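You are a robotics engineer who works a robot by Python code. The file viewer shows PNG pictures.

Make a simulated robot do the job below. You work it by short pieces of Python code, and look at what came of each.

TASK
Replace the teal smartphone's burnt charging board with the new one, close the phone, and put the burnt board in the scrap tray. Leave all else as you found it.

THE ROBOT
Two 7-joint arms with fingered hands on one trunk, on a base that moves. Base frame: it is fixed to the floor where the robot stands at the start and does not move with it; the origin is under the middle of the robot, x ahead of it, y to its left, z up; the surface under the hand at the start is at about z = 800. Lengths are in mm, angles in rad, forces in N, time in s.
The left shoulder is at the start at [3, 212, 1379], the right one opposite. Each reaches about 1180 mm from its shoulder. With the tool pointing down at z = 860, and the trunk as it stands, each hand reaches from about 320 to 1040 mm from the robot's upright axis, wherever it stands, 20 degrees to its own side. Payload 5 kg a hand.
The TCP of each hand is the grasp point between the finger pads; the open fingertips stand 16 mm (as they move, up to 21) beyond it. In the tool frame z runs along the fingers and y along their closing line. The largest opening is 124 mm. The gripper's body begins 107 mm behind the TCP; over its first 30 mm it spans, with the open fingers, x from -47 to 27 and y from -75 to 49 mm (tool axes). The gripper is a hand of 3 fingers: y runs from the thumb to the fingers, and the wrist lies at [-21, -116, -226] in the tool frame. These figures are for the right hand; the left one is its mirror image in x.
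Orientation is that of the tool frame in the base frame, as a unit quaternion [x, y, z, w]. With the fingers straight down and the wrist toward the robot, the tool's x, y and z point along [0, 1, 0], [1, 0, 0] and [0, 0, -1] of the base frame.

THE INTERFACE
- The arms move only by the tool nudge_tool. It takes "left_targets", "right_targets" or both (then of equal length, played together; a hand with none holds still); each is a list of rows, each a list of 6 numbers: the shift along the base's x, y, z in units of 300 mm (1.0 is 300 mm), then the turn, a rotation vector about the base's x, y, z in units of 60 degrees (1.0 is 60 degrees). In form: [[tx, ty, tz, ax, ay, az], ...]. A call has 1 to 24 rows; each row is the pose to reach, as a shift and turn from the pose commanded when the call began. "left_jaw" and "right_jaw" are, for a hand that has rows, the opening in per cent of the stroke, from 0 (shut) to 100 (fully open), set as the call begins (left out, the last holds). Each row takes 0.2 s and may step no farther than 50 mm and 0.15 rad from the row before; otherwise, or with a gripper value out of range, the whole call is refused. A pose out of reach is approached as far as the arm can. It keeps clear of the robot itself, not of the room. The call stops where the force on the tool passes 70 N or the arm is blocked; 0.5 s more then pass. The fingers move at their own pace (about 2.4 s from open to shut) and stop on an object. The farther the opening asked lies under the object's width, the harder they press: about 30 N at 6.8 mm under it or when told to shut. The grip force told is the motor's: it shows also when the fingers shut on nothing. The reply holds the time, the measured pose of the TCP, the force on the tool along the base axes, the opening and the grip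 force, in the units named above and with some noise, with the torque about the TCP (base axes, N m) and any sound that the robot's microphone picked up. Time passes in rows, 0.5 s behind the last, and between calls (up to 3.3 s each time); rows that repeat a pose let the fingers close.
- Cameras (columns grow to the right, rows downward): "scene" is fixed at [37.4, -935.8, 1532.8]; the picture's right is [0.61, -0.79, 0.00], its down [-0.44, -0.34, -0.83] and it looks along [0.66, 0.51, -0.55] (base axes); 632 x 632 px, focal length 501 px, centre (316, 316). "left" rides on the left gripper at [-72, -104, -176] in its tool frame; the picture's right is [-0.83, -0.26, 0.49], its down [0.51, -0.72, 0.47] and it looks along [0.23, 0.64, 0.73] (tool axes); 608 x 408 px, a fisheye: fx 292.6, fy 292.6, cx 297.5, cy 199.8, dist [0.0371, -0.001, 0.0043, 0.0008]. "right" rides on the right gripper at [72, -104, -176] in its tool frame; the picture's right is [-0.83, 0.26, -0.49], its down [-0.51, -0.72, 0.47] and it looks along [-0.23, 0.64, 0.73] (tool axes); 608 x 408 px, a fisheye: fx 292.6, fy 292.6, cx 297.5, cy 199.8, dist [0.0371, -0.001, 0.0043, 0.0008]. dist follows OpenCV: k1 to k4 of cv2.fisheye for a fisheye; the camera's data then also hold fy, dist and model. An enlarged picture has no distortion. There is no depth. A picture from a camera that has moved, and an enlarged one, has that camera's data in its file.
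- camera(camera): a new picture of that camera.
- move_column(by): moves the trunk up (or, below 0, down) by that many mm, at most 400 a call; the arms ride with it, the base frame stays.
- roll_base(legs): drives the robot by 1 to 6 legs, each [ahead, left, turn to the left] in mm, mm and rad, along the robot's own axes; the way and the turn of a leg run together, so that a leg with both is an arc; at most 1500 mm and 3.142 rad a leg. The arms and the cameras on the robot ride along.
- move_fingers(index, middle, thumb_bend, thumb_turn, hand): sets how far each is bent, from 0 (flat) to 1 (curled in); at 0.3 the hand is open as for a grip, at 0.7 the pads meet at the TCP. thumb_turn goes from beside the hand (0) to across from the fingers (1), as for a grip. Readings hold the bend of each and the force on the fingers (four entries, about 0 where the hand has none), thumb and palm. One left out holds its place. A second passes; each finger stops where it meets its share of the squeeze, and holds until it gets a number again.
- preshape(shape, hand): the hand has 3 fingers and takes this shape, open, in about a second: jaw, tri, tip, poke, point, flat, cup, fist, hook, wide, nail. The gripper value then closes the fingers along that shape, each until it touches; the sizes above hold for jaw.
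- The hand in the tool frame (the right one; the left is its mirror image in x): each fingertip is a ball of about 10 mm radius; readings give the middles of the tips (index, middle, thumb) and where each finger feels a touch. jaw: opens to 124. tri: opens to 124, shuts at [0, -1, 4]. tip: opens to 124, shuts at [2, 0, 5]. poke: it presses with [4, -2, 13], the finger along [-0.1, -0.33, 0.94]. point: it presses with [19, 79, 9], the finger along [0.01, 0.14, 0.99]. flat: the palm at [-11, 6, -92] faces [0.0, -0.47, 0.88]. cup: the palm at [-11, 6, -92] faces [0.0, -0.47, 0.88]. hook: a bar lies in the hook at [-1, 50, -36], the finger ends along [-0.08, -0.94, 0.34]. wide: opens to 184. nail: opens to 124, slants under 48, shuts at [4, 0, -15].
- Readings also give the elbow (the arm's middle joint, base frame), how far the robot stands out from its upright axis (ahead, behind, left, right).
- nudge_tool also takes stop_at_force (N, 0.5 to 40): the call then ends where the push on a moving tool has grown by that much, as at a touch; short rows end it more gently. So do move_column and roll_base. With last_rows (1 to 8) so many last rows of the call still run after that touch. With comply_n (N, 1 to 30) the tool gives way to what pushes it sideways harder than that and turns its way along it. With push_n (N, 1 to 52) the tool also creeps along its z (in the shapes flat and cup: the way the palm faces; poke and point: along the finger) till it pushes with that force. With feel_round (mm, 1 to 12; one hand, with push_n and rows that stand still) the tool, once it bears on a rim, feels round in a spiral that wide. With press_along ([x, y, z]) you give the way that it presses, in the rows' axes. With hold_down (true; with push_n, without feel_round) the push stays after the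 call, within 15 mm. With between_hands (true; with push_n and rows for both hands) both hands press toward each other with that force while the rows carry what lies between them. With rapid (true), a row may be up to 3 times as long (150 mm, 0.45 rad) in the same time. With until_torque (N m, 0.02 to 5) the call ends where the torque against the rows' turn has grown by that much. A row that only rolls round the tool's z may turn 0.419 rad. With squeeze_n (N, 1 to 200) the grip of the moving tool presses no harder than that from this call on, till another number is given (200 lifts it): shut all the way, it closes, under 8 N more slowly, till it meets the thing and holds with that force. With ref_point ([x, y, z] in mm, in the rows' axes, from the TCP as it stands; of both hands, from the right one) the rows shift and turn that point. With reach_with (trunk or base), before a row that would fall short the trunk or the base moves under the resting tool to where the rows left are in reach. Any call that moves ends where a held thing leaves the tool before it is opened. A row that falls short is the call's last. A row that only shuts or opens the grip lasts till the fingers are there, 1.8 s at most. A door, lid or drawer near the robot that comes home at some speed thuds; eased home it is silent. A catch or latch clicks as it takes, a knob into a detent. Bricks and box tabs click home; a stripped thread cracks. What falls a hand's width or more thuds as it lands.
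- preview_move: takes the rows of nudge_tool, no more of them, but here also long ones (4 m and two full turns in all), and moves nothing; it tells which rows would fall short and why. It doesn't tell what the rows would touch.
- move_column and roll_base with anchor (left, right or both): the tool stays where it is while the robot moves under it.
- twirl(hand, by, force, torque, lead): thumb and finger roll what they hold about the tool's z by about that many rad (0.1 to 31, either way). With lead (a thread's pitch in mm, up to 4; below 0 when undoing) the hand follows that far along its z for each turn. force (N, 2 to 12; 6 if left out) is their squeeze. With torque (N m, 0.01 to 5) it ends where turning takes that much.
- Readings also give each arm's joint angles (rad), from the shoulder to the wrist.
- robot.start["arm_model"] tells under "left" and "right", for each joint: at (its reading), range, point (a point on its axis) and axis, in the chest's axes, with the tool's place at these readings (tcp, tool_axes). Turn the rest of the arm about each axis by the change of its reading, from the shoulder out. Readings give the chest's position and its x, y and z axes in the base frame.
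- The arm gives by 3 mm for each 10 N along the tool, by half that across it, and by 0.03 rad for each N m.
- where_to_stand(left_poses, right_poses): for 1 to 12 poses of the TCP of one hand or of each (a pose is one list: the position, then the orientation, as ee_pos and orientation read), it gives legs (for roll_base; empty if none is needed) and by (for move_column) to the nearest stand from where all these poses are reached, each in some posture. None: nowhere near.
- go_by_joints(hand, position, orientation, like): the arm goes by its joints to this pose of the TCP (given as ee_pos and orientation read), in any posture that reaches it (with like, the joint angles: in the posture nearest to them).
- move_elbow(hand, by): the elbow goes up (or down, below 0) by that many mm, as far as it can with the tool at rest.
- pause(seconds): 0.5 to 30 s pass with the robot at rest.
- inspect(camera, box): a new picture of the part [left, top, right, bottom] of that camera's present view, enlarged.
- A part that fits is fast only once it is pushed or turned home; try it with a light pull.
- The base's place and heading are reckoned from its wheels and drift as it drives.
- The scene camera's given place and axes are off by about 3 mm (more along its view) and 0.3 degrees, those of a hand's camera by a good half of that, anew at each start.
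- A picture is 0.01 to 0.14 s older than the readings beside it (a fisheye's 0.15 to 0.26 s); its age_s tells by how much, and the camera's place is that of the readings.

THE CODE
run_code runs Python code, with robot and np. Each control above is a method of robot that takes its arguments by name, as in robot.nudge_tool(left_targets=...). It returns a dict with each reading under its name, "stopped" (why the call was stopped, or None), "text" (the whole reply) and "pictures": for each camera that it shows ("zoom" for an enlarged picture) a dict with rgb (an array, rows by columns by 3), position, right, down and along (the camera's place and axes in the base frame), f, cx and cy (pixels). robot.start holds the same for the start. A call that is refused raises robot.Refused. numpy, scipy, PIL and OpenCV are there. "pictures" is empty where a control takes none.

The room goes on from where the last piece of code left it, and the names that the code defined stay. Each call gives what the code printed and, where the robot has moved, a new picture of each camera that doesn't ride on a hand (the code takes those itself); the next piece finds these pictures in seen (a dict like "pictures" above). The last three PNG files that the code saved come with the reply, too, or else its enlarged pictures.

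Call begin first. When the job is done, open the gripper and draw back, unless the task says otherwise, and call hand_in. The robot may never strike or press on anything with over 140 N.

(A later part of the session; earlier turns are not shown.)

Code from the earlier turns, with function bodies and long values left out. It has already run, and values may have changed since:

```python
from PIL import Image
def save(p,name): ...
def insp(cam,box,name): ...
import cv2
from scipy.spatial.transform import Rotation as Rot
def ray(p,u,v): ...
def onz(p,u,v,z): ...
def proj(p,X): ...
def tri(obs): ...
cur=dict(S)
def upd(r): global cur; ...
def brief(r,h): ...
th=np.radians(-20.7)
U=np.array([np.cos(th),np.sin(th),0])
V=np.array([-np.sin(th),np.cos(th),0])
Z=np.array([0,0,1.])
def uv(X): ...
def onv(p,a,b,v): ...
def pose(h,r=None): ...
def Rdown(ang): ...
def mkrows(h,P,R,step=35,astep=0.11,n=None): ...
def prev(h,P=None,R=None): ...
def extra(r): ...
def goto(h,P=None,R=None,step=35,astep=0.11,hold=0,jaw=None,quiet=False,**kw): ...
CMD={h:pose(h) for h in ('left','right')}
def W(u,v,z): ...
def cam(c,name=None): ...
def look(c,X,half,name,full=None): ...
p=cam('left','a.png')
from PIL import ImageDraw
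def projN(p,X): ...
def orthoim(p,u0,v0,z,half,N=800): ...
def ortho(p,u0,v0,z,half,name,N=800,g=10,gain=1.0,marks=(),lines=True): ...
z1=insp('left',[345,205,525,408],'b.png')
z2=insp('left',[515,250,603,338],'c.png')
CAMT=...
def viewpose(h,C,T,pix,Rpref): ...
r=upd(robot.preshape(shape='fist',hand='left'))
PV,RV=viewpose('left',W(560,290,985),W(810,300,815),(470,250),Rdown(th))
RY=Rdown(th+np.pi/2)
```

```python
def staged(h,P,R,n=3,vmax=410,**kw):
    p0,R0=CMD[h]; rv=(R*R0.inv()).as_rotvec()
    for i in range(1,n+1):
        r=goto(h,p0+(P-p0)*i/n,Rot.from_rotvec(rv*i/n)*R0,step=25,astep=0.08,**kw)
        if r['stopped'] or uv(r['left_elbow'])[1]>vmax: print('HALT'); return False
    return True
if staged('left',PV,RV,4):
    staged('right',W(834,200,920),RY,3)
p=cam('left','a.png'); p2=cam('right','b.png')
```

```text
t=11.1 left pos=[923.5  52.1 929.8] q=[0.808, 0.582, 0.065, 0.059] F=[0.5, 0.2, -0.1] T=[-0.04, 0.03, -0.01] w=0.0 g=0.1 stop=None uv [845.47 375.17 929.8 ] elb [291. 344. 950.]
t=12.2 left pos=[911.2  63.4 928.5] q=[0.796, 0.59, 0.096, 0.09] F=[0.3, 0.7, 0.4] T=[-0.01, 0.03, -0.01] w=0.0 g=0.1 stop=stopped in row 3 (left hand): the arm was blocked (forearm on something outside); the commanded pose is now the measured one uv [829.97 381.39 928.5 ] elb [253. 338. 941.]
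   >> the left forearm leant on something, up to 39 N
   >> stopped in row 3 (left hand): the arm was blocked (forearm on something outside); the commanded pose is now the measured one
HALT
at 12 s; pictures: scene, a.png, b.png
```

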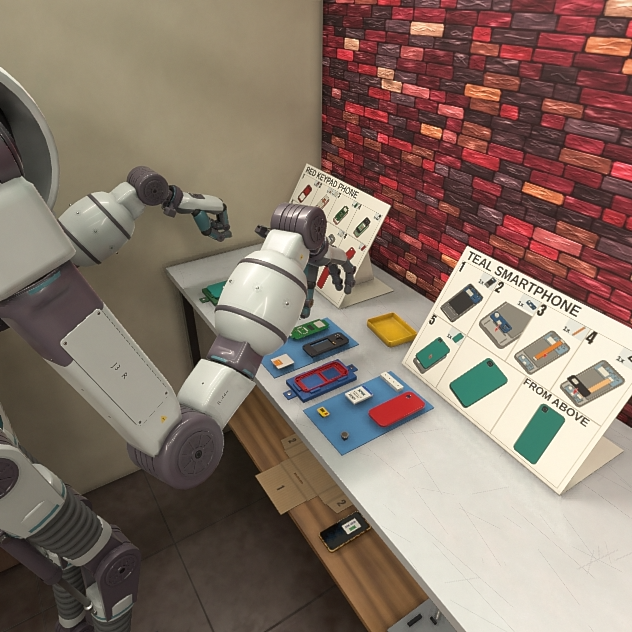

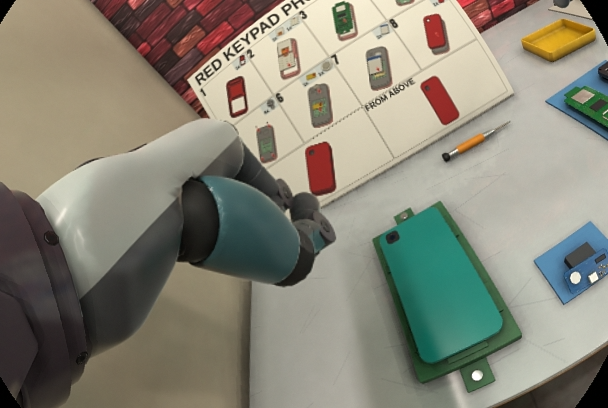

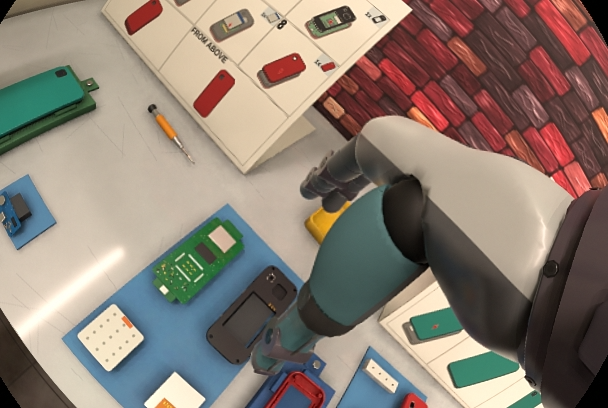

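```python
r=goto('left',W(881,364,930),Rdown(th),step=15,astep=0.05)
print(r['left_elbow'])
ok=staged('right',W(800,60,960),Rdown(th+np.pi/2),3)
print(cur['right_joint angles'])
print([l for l in cur['text'].split('\n') if 'allow' in l])
p2=cam('right','b.png')
```

```text
t=13.8 left pos=[951.5  29.8 929.4] q=[0.822, 0.569, -0.001, 0.0] F=[0.2, -0.2, 0.0] T=[-0.01, 0.02, -0.01] w=0.0 g=0.0 stop=None uv [879.54 364.21 929.4 ] elb [361. 352. 978.]
   >> the left forearm leant on something, up to 10 N
[462.2, 201.3, 978.0]
t=15.4 right pos=[ 812.7 -316.4  938.8] q=[0.552, 0.834, 0.002, 0.0] F=[0.4, 0.1, 0.5] T=[-0.03, 0.0, -0.02] w=123.6 g=0.1 stop=None uv [872.07  -8.71 938.8 ] elb [ 485. -310.  938.]
t=17.1 right pos=[ 791.  -271.3  949.9] q=[0.376, 0.927, 0.003, 0.0] F=[-0.2, 0.3, 0.5] T=[-0.02, 0.0, -0.04] w=123.6 g=0.1 stop=None uv [835.83  25.81 949.9 ] elb [ 509. -325.  949.]
t=18.6 right pos=[ 770.8 -227.2  960.4] q=[0.18, 0.984, -0.001, 0.001] F=[-0.9, -0.2, 0.2] T=[-0.01, 0.01, -0.02] w=123.6 g=0.1 stop=None uv [801.35  59.93 960.4 ] elb [ 543. -317.  965.]
[0.457, 0.37, -0.253, 1.969, 0.953, -1.658, -0.62]
["right joints allow a turn about the tool's z of: [2.618, -2.967]"]
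at 19 s; pictures: scene, b.png
```

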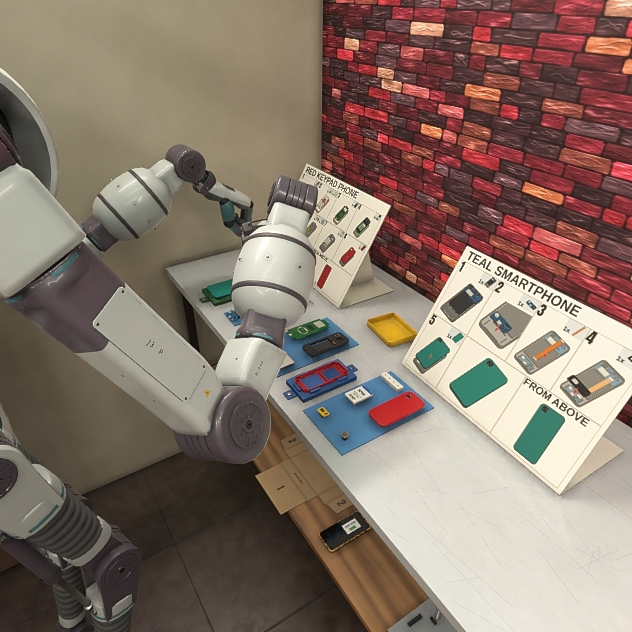

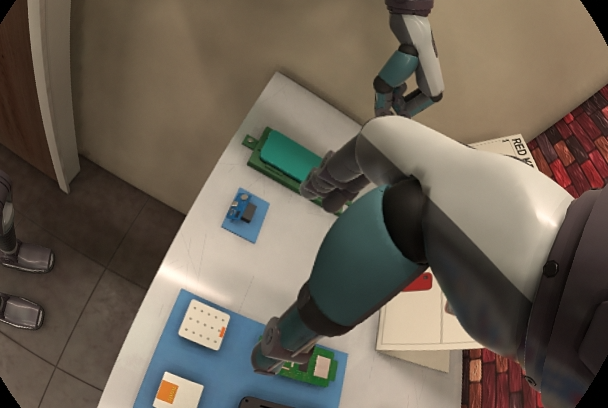

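```python
r=upd(robot.roll_base(legs=[[35,-170,0],[0,0,0.15]],anchor='both')); extra(r)
CMD={h:pose(h) for h in ('left','right')}
print(r['robot x, y, heading'],uv(r['left_elbow']),uv(r['right_elbow']))
print(brief(r,'left')); print(brief(r,'right'))
def clear(r=None):
    r=r or cur
    e=uv(r['left_elbow'])
    dfr=np.hypot(max(0,e[0]-180),max(0,370-e[1]))
    return dfr, 545-e[1]
print(clear())
```

```text
[244.7, -284.4, 0.141] [369.84 260.66 994.9 ] [ 633.95 -373.21  940.8 ]
t=24.5 left pos=[954.   23.4 929.6] q=[0.825, 0.565, -0.001, -0.002] F=[0.2, -0.1, -0.7] T=[-0.01, -0.02, -0.01] w=0.0 g=0.0 stop=None
t=24.5 right pos=[ 771.6 -230.2  961.1] q=[0.181, 0.984, 0.001, -0.002] F=[-0.5, -0.4, 0.0] T=[-0.01, -0.01, 0.01] w=123.6 g=0.0 stop=None
(np.float64(219.07837582131535), np.float64(284.3439510534494))
at 24 s; pictures: scene
```

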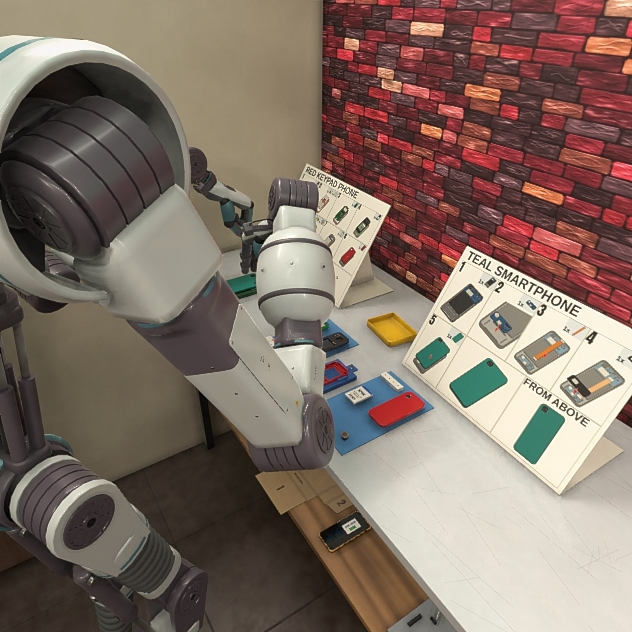

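```python
def safe(r=None):
    r=r or cur
    a,b=clear(r); e=uv(r['right_elbow']); l=uv(r['left_elbow'])
    return a>150 and b>150 and (e[0]<600 or e[2]>925) and (l[0]<600 or l[2]>925)
def staged(h,P=None,R=None,seg=40,aseg=0.2,**kw):
    p0,R0=CMD[h]; P=p0 if P is None else np.array(P,float); R=R0 if R is None else R
    rv=(R*R0.inv()).as_rotvec()
    n=max(1,int(np.ceil(np.linalg.norm(P-p0)/seg)),int(np.ceil(np.linalg.norm(rv)/aseg)))
    for i in range(1,n+1):
        r=goto(h,p0+(P-p0)*i/n,Rot.from_rotvec(rv*i/n)*R0,step=20,astep=0.08,quiet=(i<n),**kw)
        if r['stopped'] or not safe(r): print('HALT',brief(r,h),uv(r['left_elbow']),uv(r['right_elbow'])); return False
    return True
r=upd(robot.move_elbow(hand='right',by=60)); extra(r); print(uv(r['right_elbow']))
prev('left',PV,RV)
ok=staged('left',PV,RV,seg=25,aseg=0.12); print(clear())
p=cam('left','a.png')
```

```text
[ 722.93 -448.3  1003.9 ]
every row is in reach
left fingertips at the last pose, as now bent (base frame): [[777.0, 117.0, 972.0], [779.0, 139.0, 973.0], [825.0, 92.0, 952.0]]
t=33.7 left pos=[827.4 121.2 923.7] q=[0.722, 0.601, 0.249, 0.235] F=[0.0, 0.0, 0.6] T=[0.03, -0.01, 0.01] w=0.0 g=0.1 stop=None uv [731.15 405.84 923.7 ] elb [111. 168. 940.]
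(np.float64(201.77876853551282), np.float64(376.7787685355128))
at 34 s; pictures: scene, a.png
```

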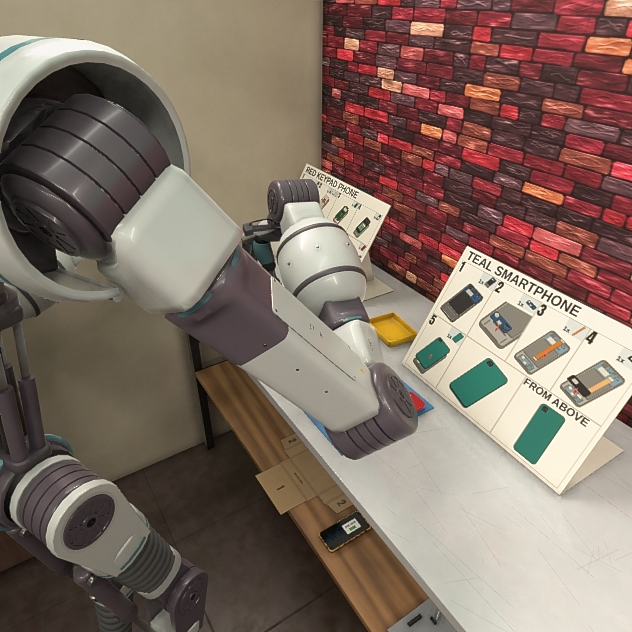

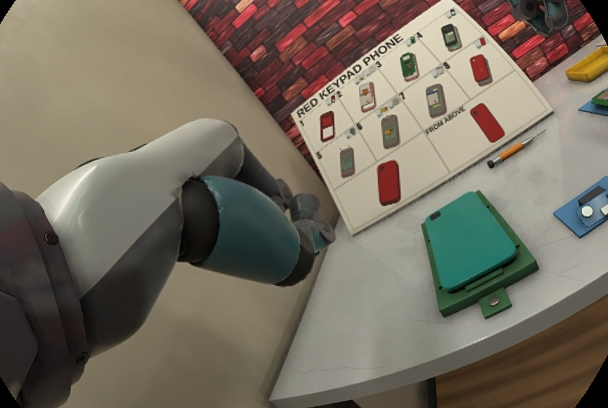

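```python
def upright(p,X,half,name=None,N=800,gain=1.3,marks=()):
    X=np.array(X,float); o=np.array(p['position']); a=X-o; D=np.linalg.norm(a); a/=D
    rt=np.cross(a,Z); rt/=np.linalg.norm(rt); dn=np.cross(a,rt)
    f=D*N/2/half; ii=np.arange(N)-N/2+0.5
    P=o+(a*f+ii[None,:,None]*rt+ii[:,None,None]*dn)
    x,y=projN(p,P)
    im=cv2.remap(np.asarray(p['rgb']).astype(np.uint8),(x-0.5).astype(np.float32),(y-0.5).astype(np.float32),cv2.INTER_CUBIC)
    if gain!=1: im=(255*(im/255.)**(1/gain)).astype(np.uint8)
    q=dict(rgb=im,position=o,right=rt,down=dn,along=a,f=f,cx=N/2,cy=N/2)
    if name:
        I=Image.fromarray(im); d=ImageDraw.Draw(I)
        for m in marks:
            x,y=proj(q,m); d.line([(x-6,y),(x+6,y)],fill=(255,0,0)); d.line([(x,y-6),(x,y+6)],fill=(255,0,0))
        I.save(name)
    return q
def zoom(c,X,half,full=None):
    p=full or cam(c)
    X=np.array(X,float)
    q=proj(p,X); dist=np.linalg.norm(X-p['position']); s=max(half/dist*p['f'],25)
    Hh,Ww=p['rgb'].shape[:2]
    b=[max(0,q[0]-s),max(0,q[1]-s),min(Ww,q[0]+s),min(Hh,q[1]+s)]
    return robot.inspect(camera=c,box=[int(round(t)) for t in b])['pictures']['zoom']
def see(c,X,half,name,full=None,**kw):
    z=zoom(c,X,half*1.15,full); return upright(z,X,half,name,**kw)
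q1=see('left',W(790,300,815),55,'a.png')
r=upd(robot.preshape(shape='nail',hand='right'))
ok=staged('right',W(834,290,880),RY,jaw=25)
r=goto('right',hold=4)
print(r['right_fingertips'],r['right_bend'])
q2=see('left',pose('right')[0],55,'b.png')
q3=see('right',pose('right')[0],55,'c.png')
```

```text
t=41.4 right pos=[884.2 -23.  878.2] q=[0.18, 0.984, -0.001, -0.004] F=[0.5, -0.1, 0.0] T=[-0.01, 0.03, -0.03] w=30.5 g=0.1 stop=None uv [835.25 291.03 878.2 ] elb [ 724. -237. 1019.]
t=42.4 right pos=[884.  -23.3 878.5] q=[0.181, 0.983, 0.0, -0.002] F=[0.1, -0.5, 0.2] T=[-0.04, 0.04, 0.01] w=30.5 g=0.0 stop=None uv [835.17 290.68 878.5 ] elb [ 723. -236. 1014.]
[[4.4, 25.0, -13.3], [-12.9, -3.7, -57.7], [3.3, -25.9, -17.4]] [0.71, 0.93, 0.5, 1.0]
at 42 s; pictures: scene, a.png, b.png, c.png
```

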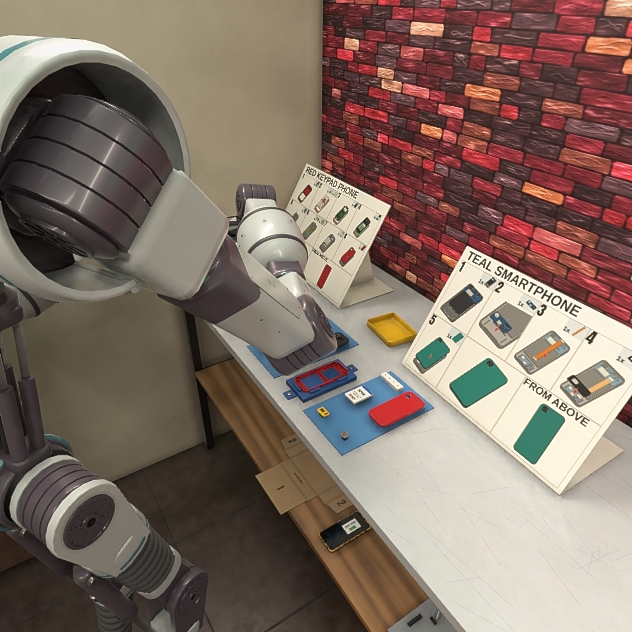

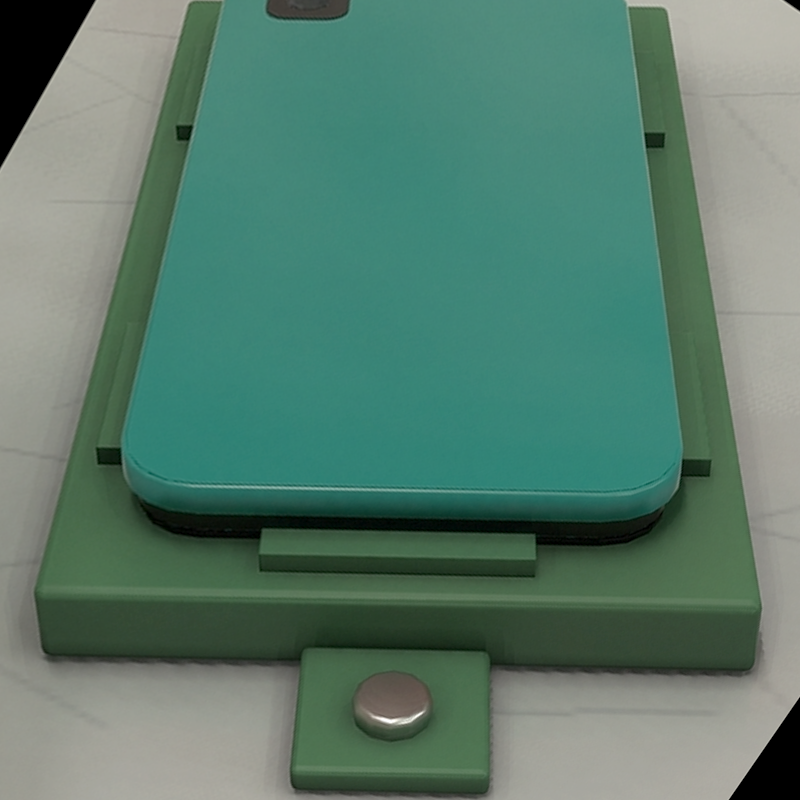

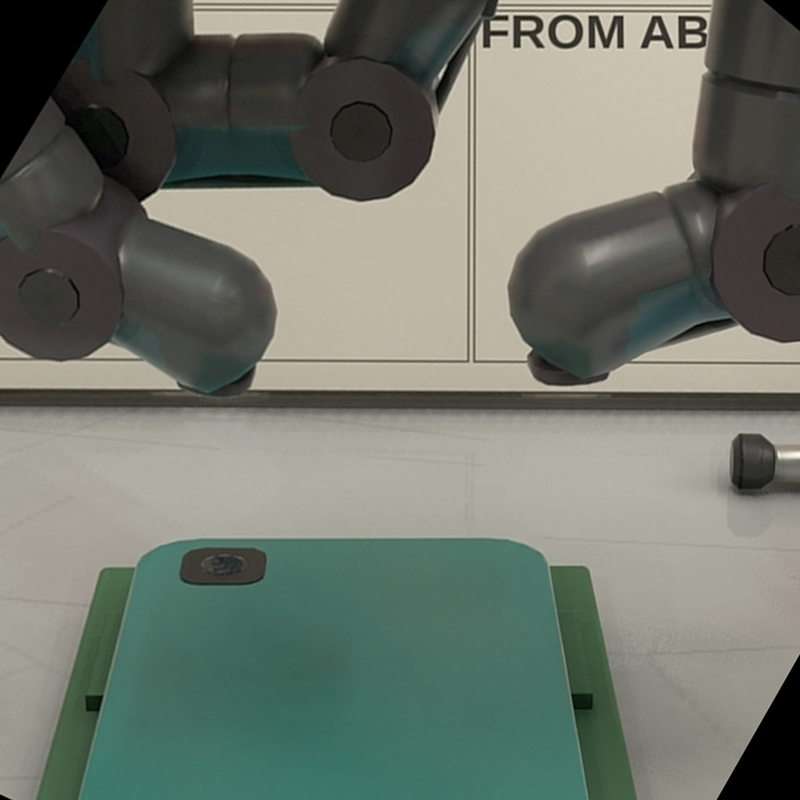

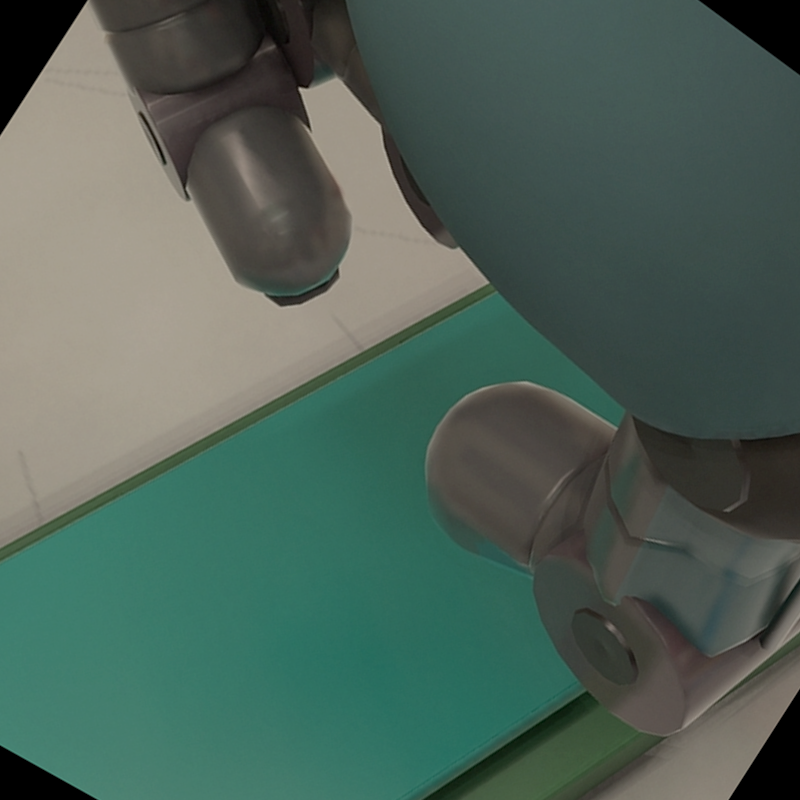

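```python
def tips(h,r=None):
    r=r or cur; P,R=pose(h,r); return [P+R.apply(t) for t in r[h+'_fingertips']]
T=tips('right'); print([uv(t) for t in T])
for q in (q2,q3):
    print([proj(q,t).round() for t in (T[0],T[2])], [ (10*q['f']/np.linalg.norm(t-q['position'])).round(1) for t in (T[0],T[2])])
ok=staged('right',W(834,230,900),RY)
zL=zoom('left',W(820,300,815),75); zR=zoom('right',W(820,300,815),100)
ortho(zL,834,300,819,90,'a.png',gain=1.3); ortho(zR,834,300,819,90,'b.png',gain=1.3)
print(uv(zL['position']),uv(zR['position']))
```

```text
[array([830.89, 315.7 , 891.8 ]), array([848.28, 286.98, 936.15]), array([831.86, 264.8 , 895.93])]
[array([212., 319.]), array([594., 287.])] [np.float64(74.6), np.float64(74.7)]
[array([272., 236.]), array([499., 472.])] [np.float64(72.1), np.float64(83.1)]
t=44.1 right pos=[863.6 -80.4 898.7] q=[0.181, 0.983, 0.0, 0.0] F=[0.2, 0.0, -1.0] T=[0.04, 0.02, 0.03] w=30.5 g=0.0 stop=None uv [836.27 230.05 898.7 ] elb [ 727. -294. 1004.]
[558.39 290.43 985.8 ] [ 762.55  126.4  1074.8 ]
at 44 s; pictures: scene, a.png, b.png
```

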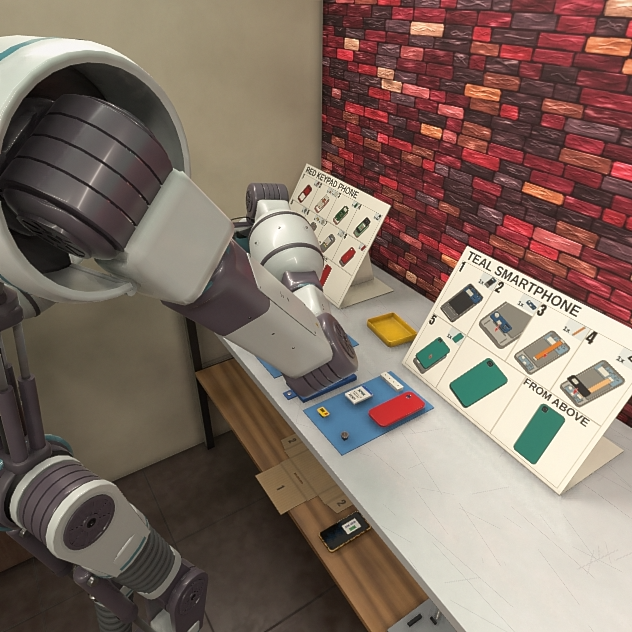

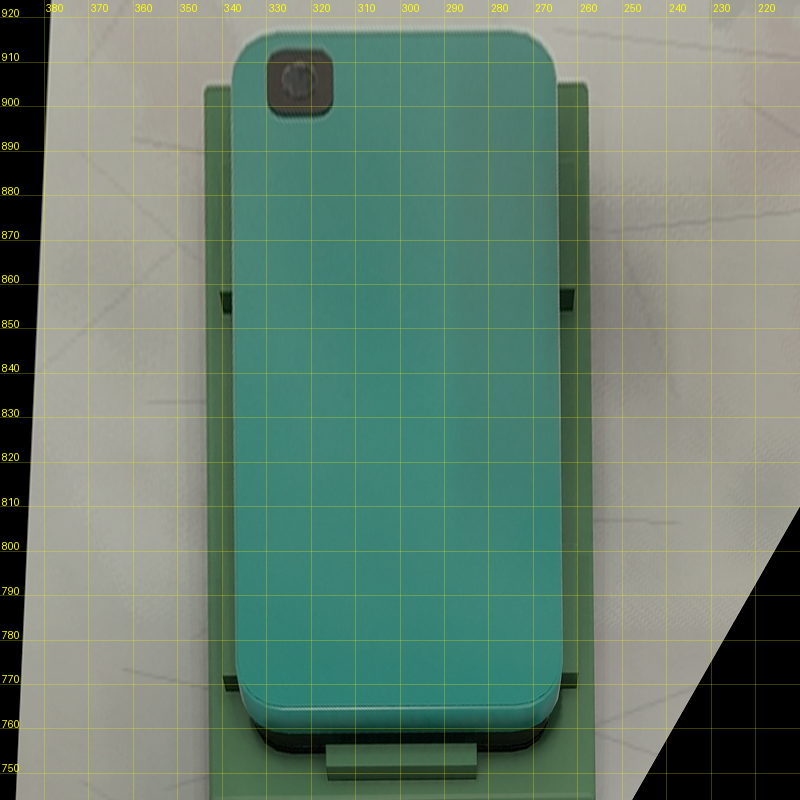

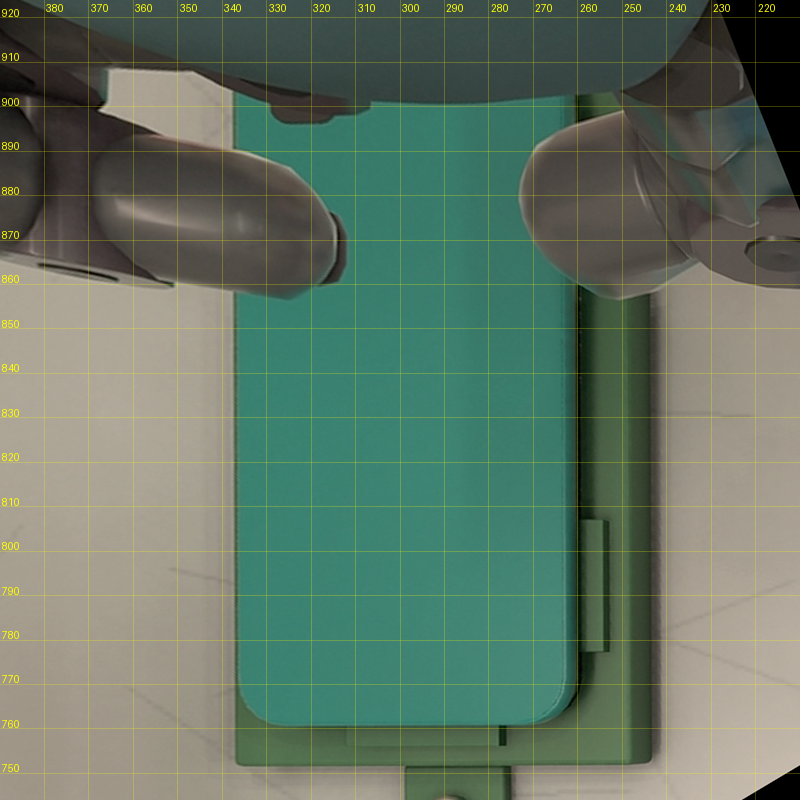

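```python
for i in range(4):
    r=robot.camera(camera='right'); p=r['pictures']['right']; print(p['position'],np.array(p['along']).round(4).tolist(), r.get('right_ee_pos'), r.get('right_orientation'), r.get('time'))
print(r['text'])
ps=[]
for i in range(5):
    r=upd(robot.pause(seconds=0.5)); print(r['right_ee_pos'],r['right_orientation'],r['right_wrist_force'],r['right_joint angles'],r['left_ee_pos'])
print(CMD['right'][0])
```

```text
[ 758.  -151.3 1074.8] [0.4442, 0.5176, -0.7313] None None None
[ 758.  -151.3 1074.8] [0.4442, 0.5176, -0.7313] None None None
[ 758.  -151.3 1074.8] [0.4442, 0.5176, -0.7313] None None None
[ 758.  -151.3 1074.8] [0.4442, 0.5176, -0.7313] None None None
taken
[863.5, -80.1, 898.7] [0.181, 0.984, 0.001, -0.001] [-0.3, 0.4, 0.3] [0.73, 0.222, -0.766, 1.625, 0.752, -1.281, -0.248] [827.3, 121.1, 923.8]
[863.6, -80.0, 898.7] [0.181, 0.984, 0.001, -0.001] [0.3, 0.6, -0.1] [0.73, 0.222, -0.766, 1.623, 0.752, -1.281, -0.248] [827.4, 121.2, 923.7]
[863.6, -79.9, 898.7] [0.181, 0.984, 0.001, -0.001] [-0.1, 0.0, 0.2] [0.73, 0.222, -0.766, 1.623, 0.752, -1.281, -0.248] [827.4, 121.3, 923.7]
[863.6, -79.9, 898.7] [0.181, 0.984, 0.001, -0.001] [0.0, -0.1, 0.2] [0.73, 0.222, -0.766, 1.623, 0.752, -1.281, -0.248] [827.4, 121.3, 923.7]
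[863.6, -79.9, 898.7] [0.181, 0.984, 0.001, -0.001] [0.1, -0.2, -0.9] [0.73, 0.222, -0.766, 1.623, 0.752, -1.281, -0.248] [827.4, 121.3, 923.7]
[861.46 -79.65 900.  ]
at 47 s; pictures: scene
```

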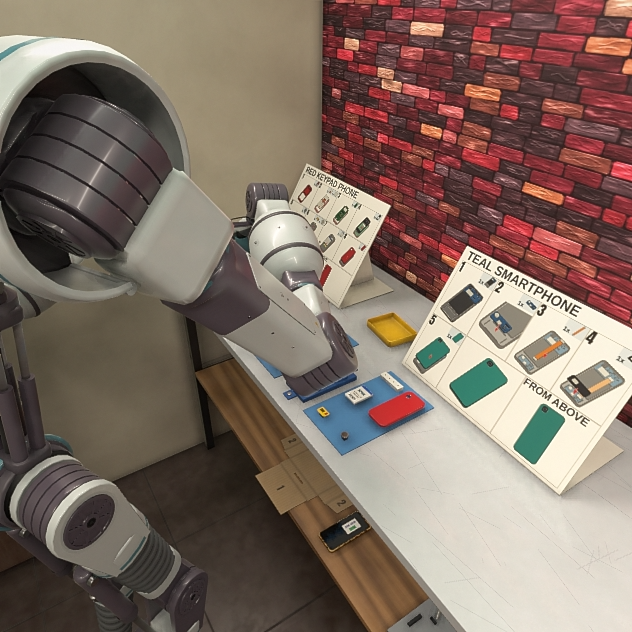

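```python
import time
VIEWS=[]
def settle(s=0.5):
    return upd(robot.pause(seconds=s))
def grab(c,targets):
    settle(); full=cam(c); out=[]
    for name,(X,half) in targets.items():
        q=proj(full,X)
        if 15<q[0]<593 and 15<q[1]<393:
            out.append((c,name,zoom(c,X,half*1.2,full)))
    VIEWS.extend(out); return out
TG={'board':(W(768,180,805),35),'jigfront':(W(755,300,812),55),'camwin':(W(895,310,820),45),'driver':(W(965,190,803),55)}
t0=time.time()
poses=[(W(834,230,900),RY),
 (W(860,200,880),Rdown(th+np.radians(55))),
 (W(880,160,900),Rdown(th+np.radians(20))),
 (W(900,170,900),Rot.from_rotvec(V*-0.35)*Rdown(th+np.radians(20))),
 (W(880,200,900),Rot.from_rotvec(U*0.3)*Rdown(th+np.radians(55))),
 (W(900,260,880),Rot.from_rotvec(U*-0.15)*Rdown(th+np.radians(80)))]
for P,R in poses:
    if not staged('right',P,R,seg=60,aseg=0.35): break
    o=grab('right',TG); print([x[1] for x in o])
print(time.time()-t0,len(VIEWS))
def sheet(ims,name,cols=4,s=300):
    rows=(len(ims)+cols-1)//cols; I=Image.new('RGB',(cols*s,rows*s))
    for i,im in enumerate(ims): I.paste(Image.fromarray(im).resize((s,s),Image.LANCZOS),((i%cols)*s,(i//cols)*s))
    I.save(name)
sheet([orthoim(z,*uv(TG[n][0]),TG[n][1],400) for c,n,z in VIEWS],'a.png',cols=6,s=200)
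```

```text
t=46.9 right pos=[863.6 -79.9 898.7] q=[0.181, 0.984, 0.001, -0.001] F=[0.4, -0.4, 0.0] T=[-0.02, 0.02, -0.04] w=30.5 g=0.0 stop=None uv [836.09 230.52 898.7 ] elb [ 730. -294. 1007.]
['board', 'jigfront', 'camwin', 'driver']
t=49.9 right pos=[ 876.3 -118.8  878.8] q=[0.467, 0.884, -0.001, -0.001] F=[0.4, 0.7, -0.4] T=[0.02, 0.02, -0.03] w=30.5 g=0.1 stop=None uv [861.72 198.62 878.8 ] elb [ 692. -314.  977.]
['board', 'jigfront', 'camwin', 'driver']
t=52.9 right pos=[ 880.5 -161.   898.2] q=[0.71, 0.704, 0.001, -0.002] F=[0.2, -0.1, 0.5] T=[0.02, 0.02, -0.04] w=30.5 g=0.1 stop=None uv [880.57 160.63 898.2 ] elb [ 690. -307.  976.]
['board', 'jigfront', 'camwin', 'driver']
t=55.3 right pos=[ 903.8 -160.8  899.8] q=[0.7, 0.692, 0.073, 0.16] F=[-0.3, -0.6, -0.1] T=[0.0, 0.02, 0.03] w=30.5 g=0.0 stop=None uv [902.29 169.05 899.8 ] elb [ 690. -318.  975.]
['camwin', 'driver']
t=59.0 right pos=[ 894.5 -124.8  898.7] q=[0.463, 0.874, 0.146, -0.02] F=[-0.4, -0.8, 0.1] T=[0.0, 0.01, -0.03] w=30.5 g=0.0 stop=None uv [880.87 199.44 898.7 ] elb [ 758. -400. 1024.]
['board', 'jigfront', 'camwin', 'driver']
t=62.7 right pos=[937.  -76.7 878.3] q=[0.265, 0.961, -0.075, -0.007] F=[-0.4, -0.9, -0.5] T=[0.04, 0.03, 0.01] w=31.0 g=0.1 stop=None uv [903.62 259.46 878.3 ] elb [ 822. -257. 1113.]
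['board', 'jigfront', 'camwin', 'driver']
52.636483907699585 22
at 63 s; pictures: scene, a.png
```

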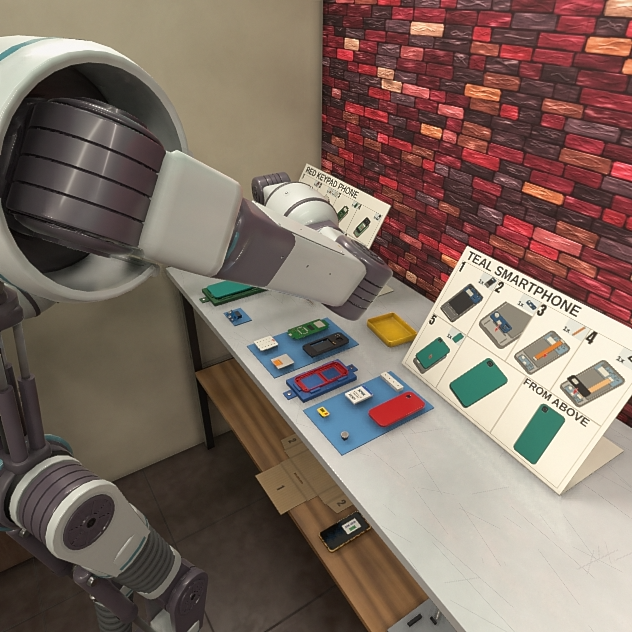

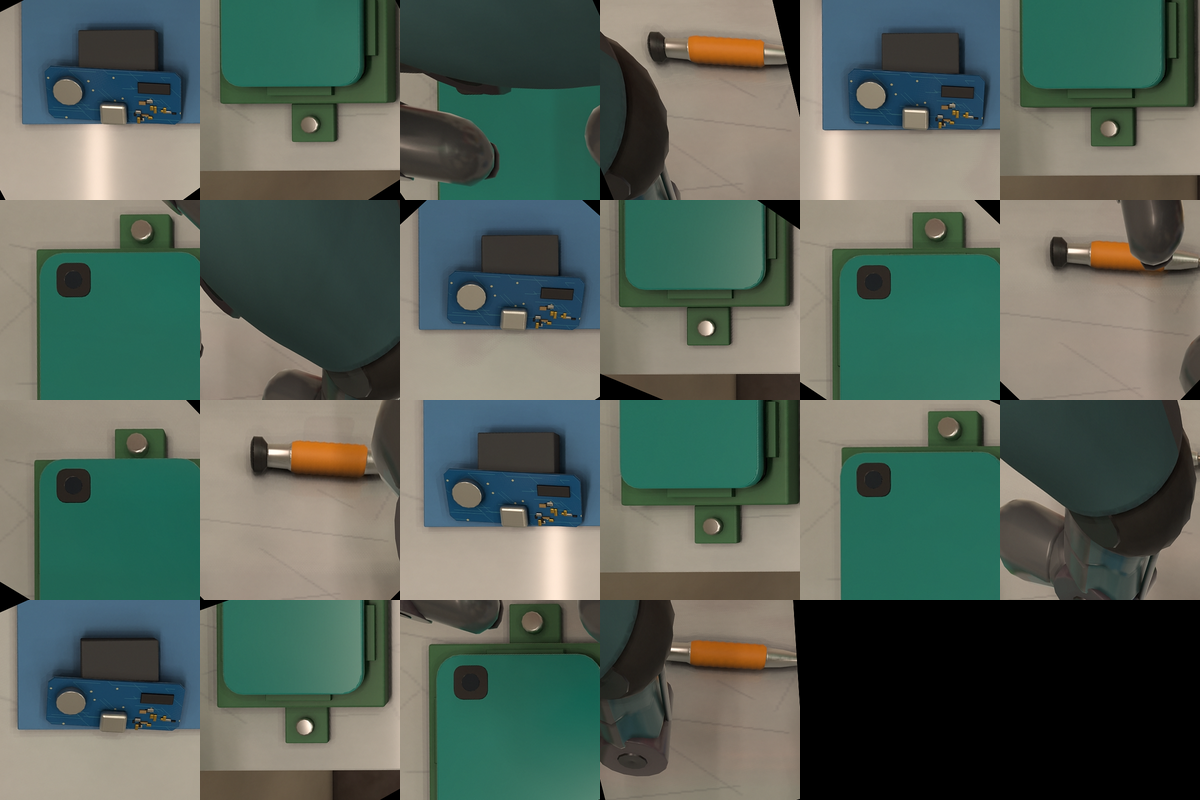

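```python
from scipy.optimize import least_squares
from scipy import ndimage as ndi
def blob(p,c,half,fn,N=400):
    im=orthoim(p,c[0],c[1],c[2],half,N).astype(float); m=fn(cv2.GaussianBlur(im,(0,0),1.5))
    m=ndi.binary_fill_holes(ndi.binary_opening(m,iterations=3)); L,n=ndi.label(m)
    if L[N//2,N//2]==0: return None
    mm=L==L[N//2,N//2]
    if mm[0].any() or mm[-1].any() or mm[:,0].any() or mm[:,-1].any(): return None
    y,x=ndi.center_of_mass(mm); s=2*half/N
    return np.array([c[0]-(y-N/2+.5)*s,c[1]-(x-N/2+.5)*s,c[2]]), mm.sum()*s*s
OBS=[]
for c,n,z in VIEWS:
    fs=[]
    if n=='board':
        fs=[('motor',(769,192,808),10,lambda im:im[...,0]>95),('conn',(769,163,806),11,lambda im:im[...,2]-im[...,0]<12)]
    if n=='camwin':
        fs=[('camwin',(897,320,820.5),14,lambda im:im[...,1]-im[...,0]<30)]
    for k,cc,h,fn in fs:
        b=blob(z,cc,h,fn)
        if b is not None:
            print(k,b[0],round(b[1],1),uv(z['position'])); OBS.append((k,z,proj(z,W(*b[0]))))
def corner(z,side):
    # near corner of the teal top: fit the near edge and the left edge
    im=orthoim(z,785,315,820.5,35,700).astype(float); m=(im[...,2]-im[...,0]>35)
    s=0.1
    ys=[(x,np.where(m[:,x])[0].max()+.5) for x in range(300,650,10)]
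    xs=[(y,np.where(m[y,:])[0].min()-.5) for y in range(250,470,10)]
    a=np.polyfit(*zip(*ys),1); b=np.polyfit(*zip(*xs),1)
    x=(b[0]*a[1]+b[1])/(1-a[0]*b[0]); y=a[0]*x+a[1]
    return np.array([785-(y-349.5)*s,315-(x-349.5)*s,820.5]),a[0],b[0]
for c,n,z in VIEWS:
    if n=='jigfront': print(corner(z,1),uv(z['position']))
```

```text
motor [770.7  190.58 808.  ] 68.5 [ 763.77  126.01 1074.3 ]
motor [769.29 189.74 808.  ] 72.9 [ 742.8   156.03 1055.3 ]
conn [770.64 159.82 806.  ] 42.5 [ 742.8   156.03 1055.3 ]
motor [768.87 190.06 808.  ] 69.7 [ 758.92  192.59 1074.8 ]
conn [770.13 160.17 806.  ] 41.3 [ 758.92  192.59 1074.8 ]
camwin [902.71 321.54 820.5 ] 215.6 [ 758.92  192.59 1074.8 ]
camwin [901.01 321.62 820.5 ] 217.5 [ 725.22  202.84 1021.  ]
motor [769.78 190.57 808.  ] 68.6 [ 763.79  106.13 1055.  ]
motor [767.52 190.25 808.  ] 62.0 [ 812.81  198.2  1066.7 ]
conn [768.56 160.15 806.  ] 37.9 [ 812.81  198.2  1066.7 ]
camwin [902.69 322.89 820.5 ] 220.0 [ 812.81  198.2  1066.7 ]
(array([762.43, 335.77, 820.5 ]), np.float64(-0.003949579831932994), np.float64(0.007058159232072386)) [ 763.77  126.01 1074.3 ]
(array([760.77, 335.6 , 820.5 ]), np.float64(-0.00313725490196121), np.float64(0.005702992659514382)) [ 742.8   156.03 1055.3 ]
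(array([760.63, 336.  , 820.5 ]), np.float64(-0.0037254901960786565), np.float64(2.4275324397986964e-16)) [ 758.92  192.59 1074.8 ]
(array([761.52, 335.23, 820.5 ]), np.float64(-0.0030252100840340687), np.float64(0.00429136081309998)) [ 763.79  106.13 1055.  ]
(array([759.84, 337.  , 820.5 ]), np.float64(-0.0036974789915966626), np.float64(0.0055335968379447015)) [ 812.81  198.2  1066.7 ]
at 63 s; pictures: none, as the robot has not moved
```

```python
OBS=[]
for c,n,z in VIEWS:
    fs=[]
    if n=='board':
        fs=[('motor',(769,190,808),10,lambda im:im[...,0]>95),('conn',(770,160,806),10,lambda im:im[...,2]-im[...,0]<12)]
    if n=='camwin':
        fs=[('camwin',(902,322,820.5),13,lambda im:im[...,1]-im[...,0]<30)]
    for k,cc,h,fn in fs:
        b=blob(z,cc,h,fn)
        if b is not None: OBS.append((k,z,proj(z,W(*b[0]))))
    if n=='jigfront': OBS.append(('corner',z,proj(z,W(*corner(z,1)[0]))))
def corr(p,x):
    M=np.c_[p['right'],p['down'],p['along']]; u_,_,vt=np.linalg.svd(M); M=u_@vt
    M2=M@Rot.from_rotvec(x[3:6]).as_matrix(); q=dict(p)
    q['position']=np.array(p['position'])+M@x[:3]; q['right'],q['down'],q['along']=M2.T
    return q
keys=sorted(set(o[0] for o in OBS)); print(keys,len(OBS))
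def res(x,pr=True):
    out=[]
    for k,z,ab in OBS:
        X=x[6+3*keys.index(k):][:3]; q=corr(z,x[:6]); o,d=ray(q,*ab); e=np.cross(X-o,d); out+=list(e/0.2)
    if pr: out+=list(x[:3]/1.5)+list(x[3:6]/0.003)
    return np.array(out)
x0=np.r_[np.zeros(6),np.concatenate([tri([(z,*ab) for kk,z,ab in OBS if kk==k])[0] for k in keys])]
print('before',np.linalg.norm(res(x0,False).reshape(-1,3),axis=1)*0.2, [uv(x0[6+3*i:][:3]) for i in range(len(keys))])
f=least_squares(res,x0,x_scale=np.r_[1,1,1,.003,.003,.003,np.ones(len(x0)-6)]); x=f.x
print('after',np.linalg.norm(res(x,False).reshape(-1,3),axis=1)*0.2); print(x[:3],x[3:6]*1000,{k:uv(x[6+3*i:][:3]) for i,k in enumerate(keys)})
print(np.sqrt(np.diag(np.linalg.inv(f.jac.T@f.jac)))*np.r_[1,1,1,1e3,1e3,1e3,np.ones(len(x0)-6)])
```

```text
['camwin', 'conn', 'corner', 'motor'] 19
before [1.38 1.36 0.58 0.58 0.38 0.92 0.56 0.39 0.43 0.52 0.84 0.57 0.88 0.66
 0.79 1.26 0.93 1.46 1.08] [array([904.42, 323.46, 817.89]), array([770.1 , 160.31, 810.19]), array([761.07, 336.21, 820.17]), array([769.24, 189.81, 811.18])]
after [0.6  0.79 0.74 0.73 0.51 0.45 0.23 0.29 0.15 0.11 0.47 0.72 0.91 0.5
 0.67 0.7  0.51 0.84 0.51]
[-0.15  1.66  4.95] [  2.91 -10.4   -4.13] {'camwin': array([900.74, 321.29, 818.89]), 'conn': array([771.07, 161.  , 810.21]), 'corner': array([760.37, 334.64, 818.59]), 'motor': array([769.75, 189.96, 810.74])}
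[0.53 0.56 0.46 1.86 1.83 1.7  0.5  0.34 0.55 0.19 0.19 0.61 0.3  0.47
 0.67 0.17 0.18 0.58]
at 63 s; pictures: none, as the robot has not moved
```

```python
thp=th-np.radians(0.1)   # phone heading
RY=Rdown(thp+np.pi/2)
staged('right',W(834,299,880),RY)
r=upd(robot.preshape(shape='jaw',hand='right'))
for j in (58,66):
    r=goto('right',jaw=j,hold=6); print(r['right_fingertips'])
def fine(h,P,R=None,n=3,tol=0.25,atol=0.003,**kw):
    P=np.array(P,float)
    for i in range(n):
        p,Rm=pose(h); d=P-p; dr=(R*Rm.inv()) if R is not None else Rot.identity()
        if np.linalg.norm(d)<tol and dr.magnitude()<atol: break
        r=goto(h,CMD[h][0]+d,dr*CMD[h][1],step=10,hold=1,quiet=True,**kw)
        if r['stopped']: break
    p,Rm=pose(h); print('fine',h,uv(p),'err',uv(P-p),'rot',uv((R*Rm.inv()).as_rotvec()*1000) if R is not None else '', 'F',uv(cur[h+'_wrist_force']),cur['stopped'] or '')
fine('right',W(834,299,845),RY)
print([uv(t) for t in tips('right')])
q=see('left',W(834,299,825),65,'a.png'); q=see('right',W(834,299,825),70,'b.png')
```

```text
t=64.9 right pos=[888.1 -16.  878.6] q=[0.182, 0.983, -0.003, 0.001] F=[-0.7, 0.3, 0.3] T=[-0.02, -0.03, 0.0] w=30.9 g=0.1 stop=None uv [836.42 298.95 878.6 ] elb [ 805. -256. 1095.]
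t=69.0 right pos=[888.2 -16.2 878.9] q=[0.183, 0.983, -0.003, 0.0] F=[-0.7, -0.2, 0.7] T=[0.03, 0.0, -0.01] w=73.1 g=0.0 stop=None uv [836.59 298.8  878.9 ] elb [ 805. -256. 1095.]
[[7.6, 46.1, 4.9], [-15.1, 45.2, 5.6], [-0.1, -47.0, 4.6]]
t=70.8 right pos=[888.2 -16.2 878.9] q=[0.183, 0.983, -0.003, 0.0] F=[0.0, 0.8, -0.5] T=[0.03, 0.01, -0.02] w=82.9 g=0.1 stop=None uv [836.59 298.8  878.9 ] elb [ 805. -256. 1095.]
[[8.6, 50.4, 4.5], [-15.4, 49.6, 4.4], [-0.1, -52.5, 4.4]]
fine right [833.8  298.82 845.2 ] err [ 0.2   0.18 -0.2 ] rot [-1.07  5.9  -5.11] F [-0.42 -0.59 -0.6 ] 
[array([825.06, 349.19, 840.7 ]), array([849.06, 348.47, 840.94]), array([834.1 , 246.32, 840.74])]
at 73 s; pictures: scene, a.png, b.png
```

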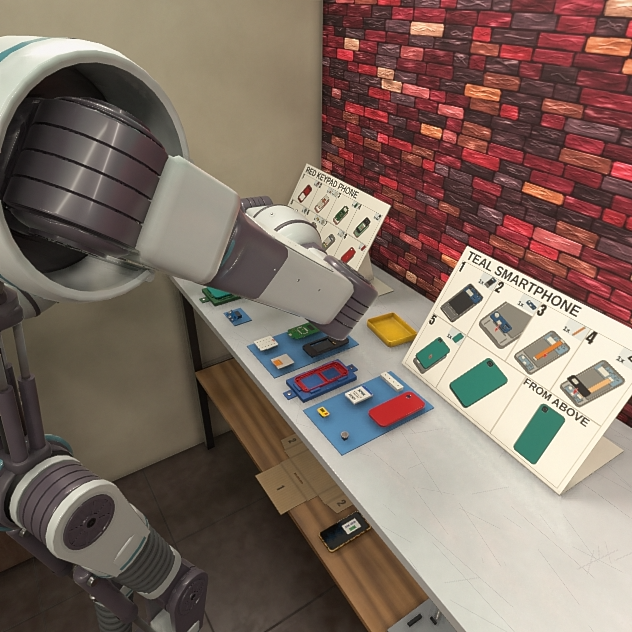

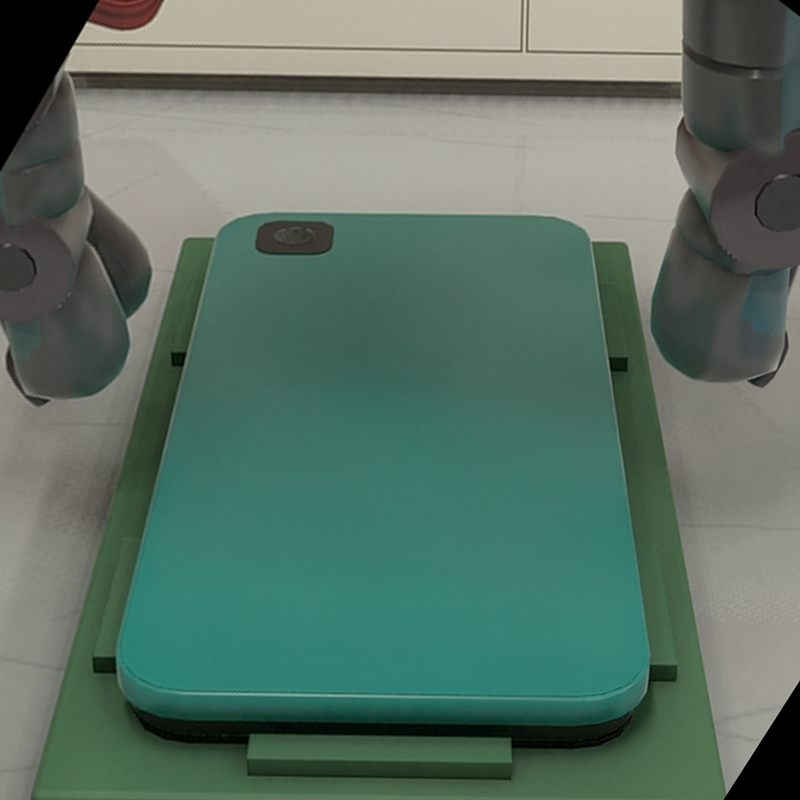

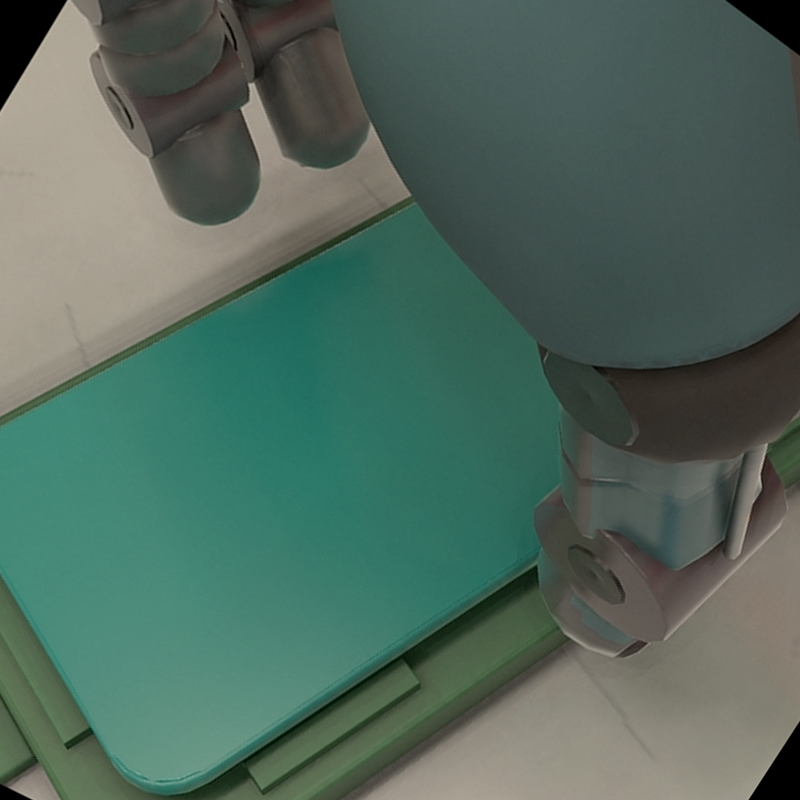

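```python
def rel(h,du=0,dv=0,dz=0,rot=None,**kw):
    R=CMD[h][1] if rot is None else Rot.from_rotvec(W(*rot))*CMD[h][1]
    return goto(h,CMD[h][0]+W(du,dv,dz),R,**kw)
def st(h,r=None):
    r=r or cur
    print(h,'uv',uv(r[h+'_ee_pos']),'F',uv(r[h+'_wrist_force']).round(1),'T',uv(r[h+'_ft_torque']),'w',r[h+'_gripper_width'],'g',r[h+'_grasp_force'],'ff',r[h+'_finger forces'],'tips',[uv(t).round(1).tolist() for t in tips(h,r)])
r=goto('right',jaw=63,hold=3,quiet=True)
fine('right',W(834,300,832),RY)
st('right')
r=rel('right',dz=-12,step=1,stop_at_force=2.5); st('right')
q=see('left',W(834,299,820),65,'a.png'); q=see('right',W(834,299,820),70,'b.png')
```

```text
fine right [832.47 298.96 833.4 ] err [ 1.53  1.04 -1.4 ] rot [-2.68  3.58  3.12] F [-0.48  0.14  0.1 ] 
right uv [832.47 298.96 833.4 ] F [-0.5  0.1  0.1] T [-0.05 -0.02  0.01] w 78.9 g 0.0 ff [0.0, 0.1, 0.0, 0.0, 0.0, 0.0] tips [[824.9, 348.1, 828.4], [847.5, 348.4, 829.3], [831.7, 248.7, 829.8]]
t=79.0 right pos=[886.  -15.2 825.6] q=[0.182, 0.983, 0.001, 0.002] F=[0.2, 0.1, 0.4] T=[0.02, 0.0, -0.04] w=77.7 g=0.0 stop=stopped in row 11 (right hand): the force on the tool changed by as much as was asked; the commanded pose now lies on the row's line, as far along as the tool got uv [834.18 298.96 825.6 ] elb [ 787. -253. 1074.]
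   >> stopped in row 11 (right hand): the force on the tool changed by as much as was asked; the commanded pose now lies on the row's line, as far along as the tool got
right uv [834.18 298.96 825.6 ] F [0.2 0.2 0.4] T [ 0.02  0.01 -0.04] w 77.7 g 0.0 ff [0.2, 0.4, 0.1, 0.1, 0.1, 0.0] tips [[826.6, 348.1, 820.6], [849.2, 348.4, 821.5], [833.8, 249.4, 822.3]]
at 79 s; pictures: scene, a.png, b.png
```

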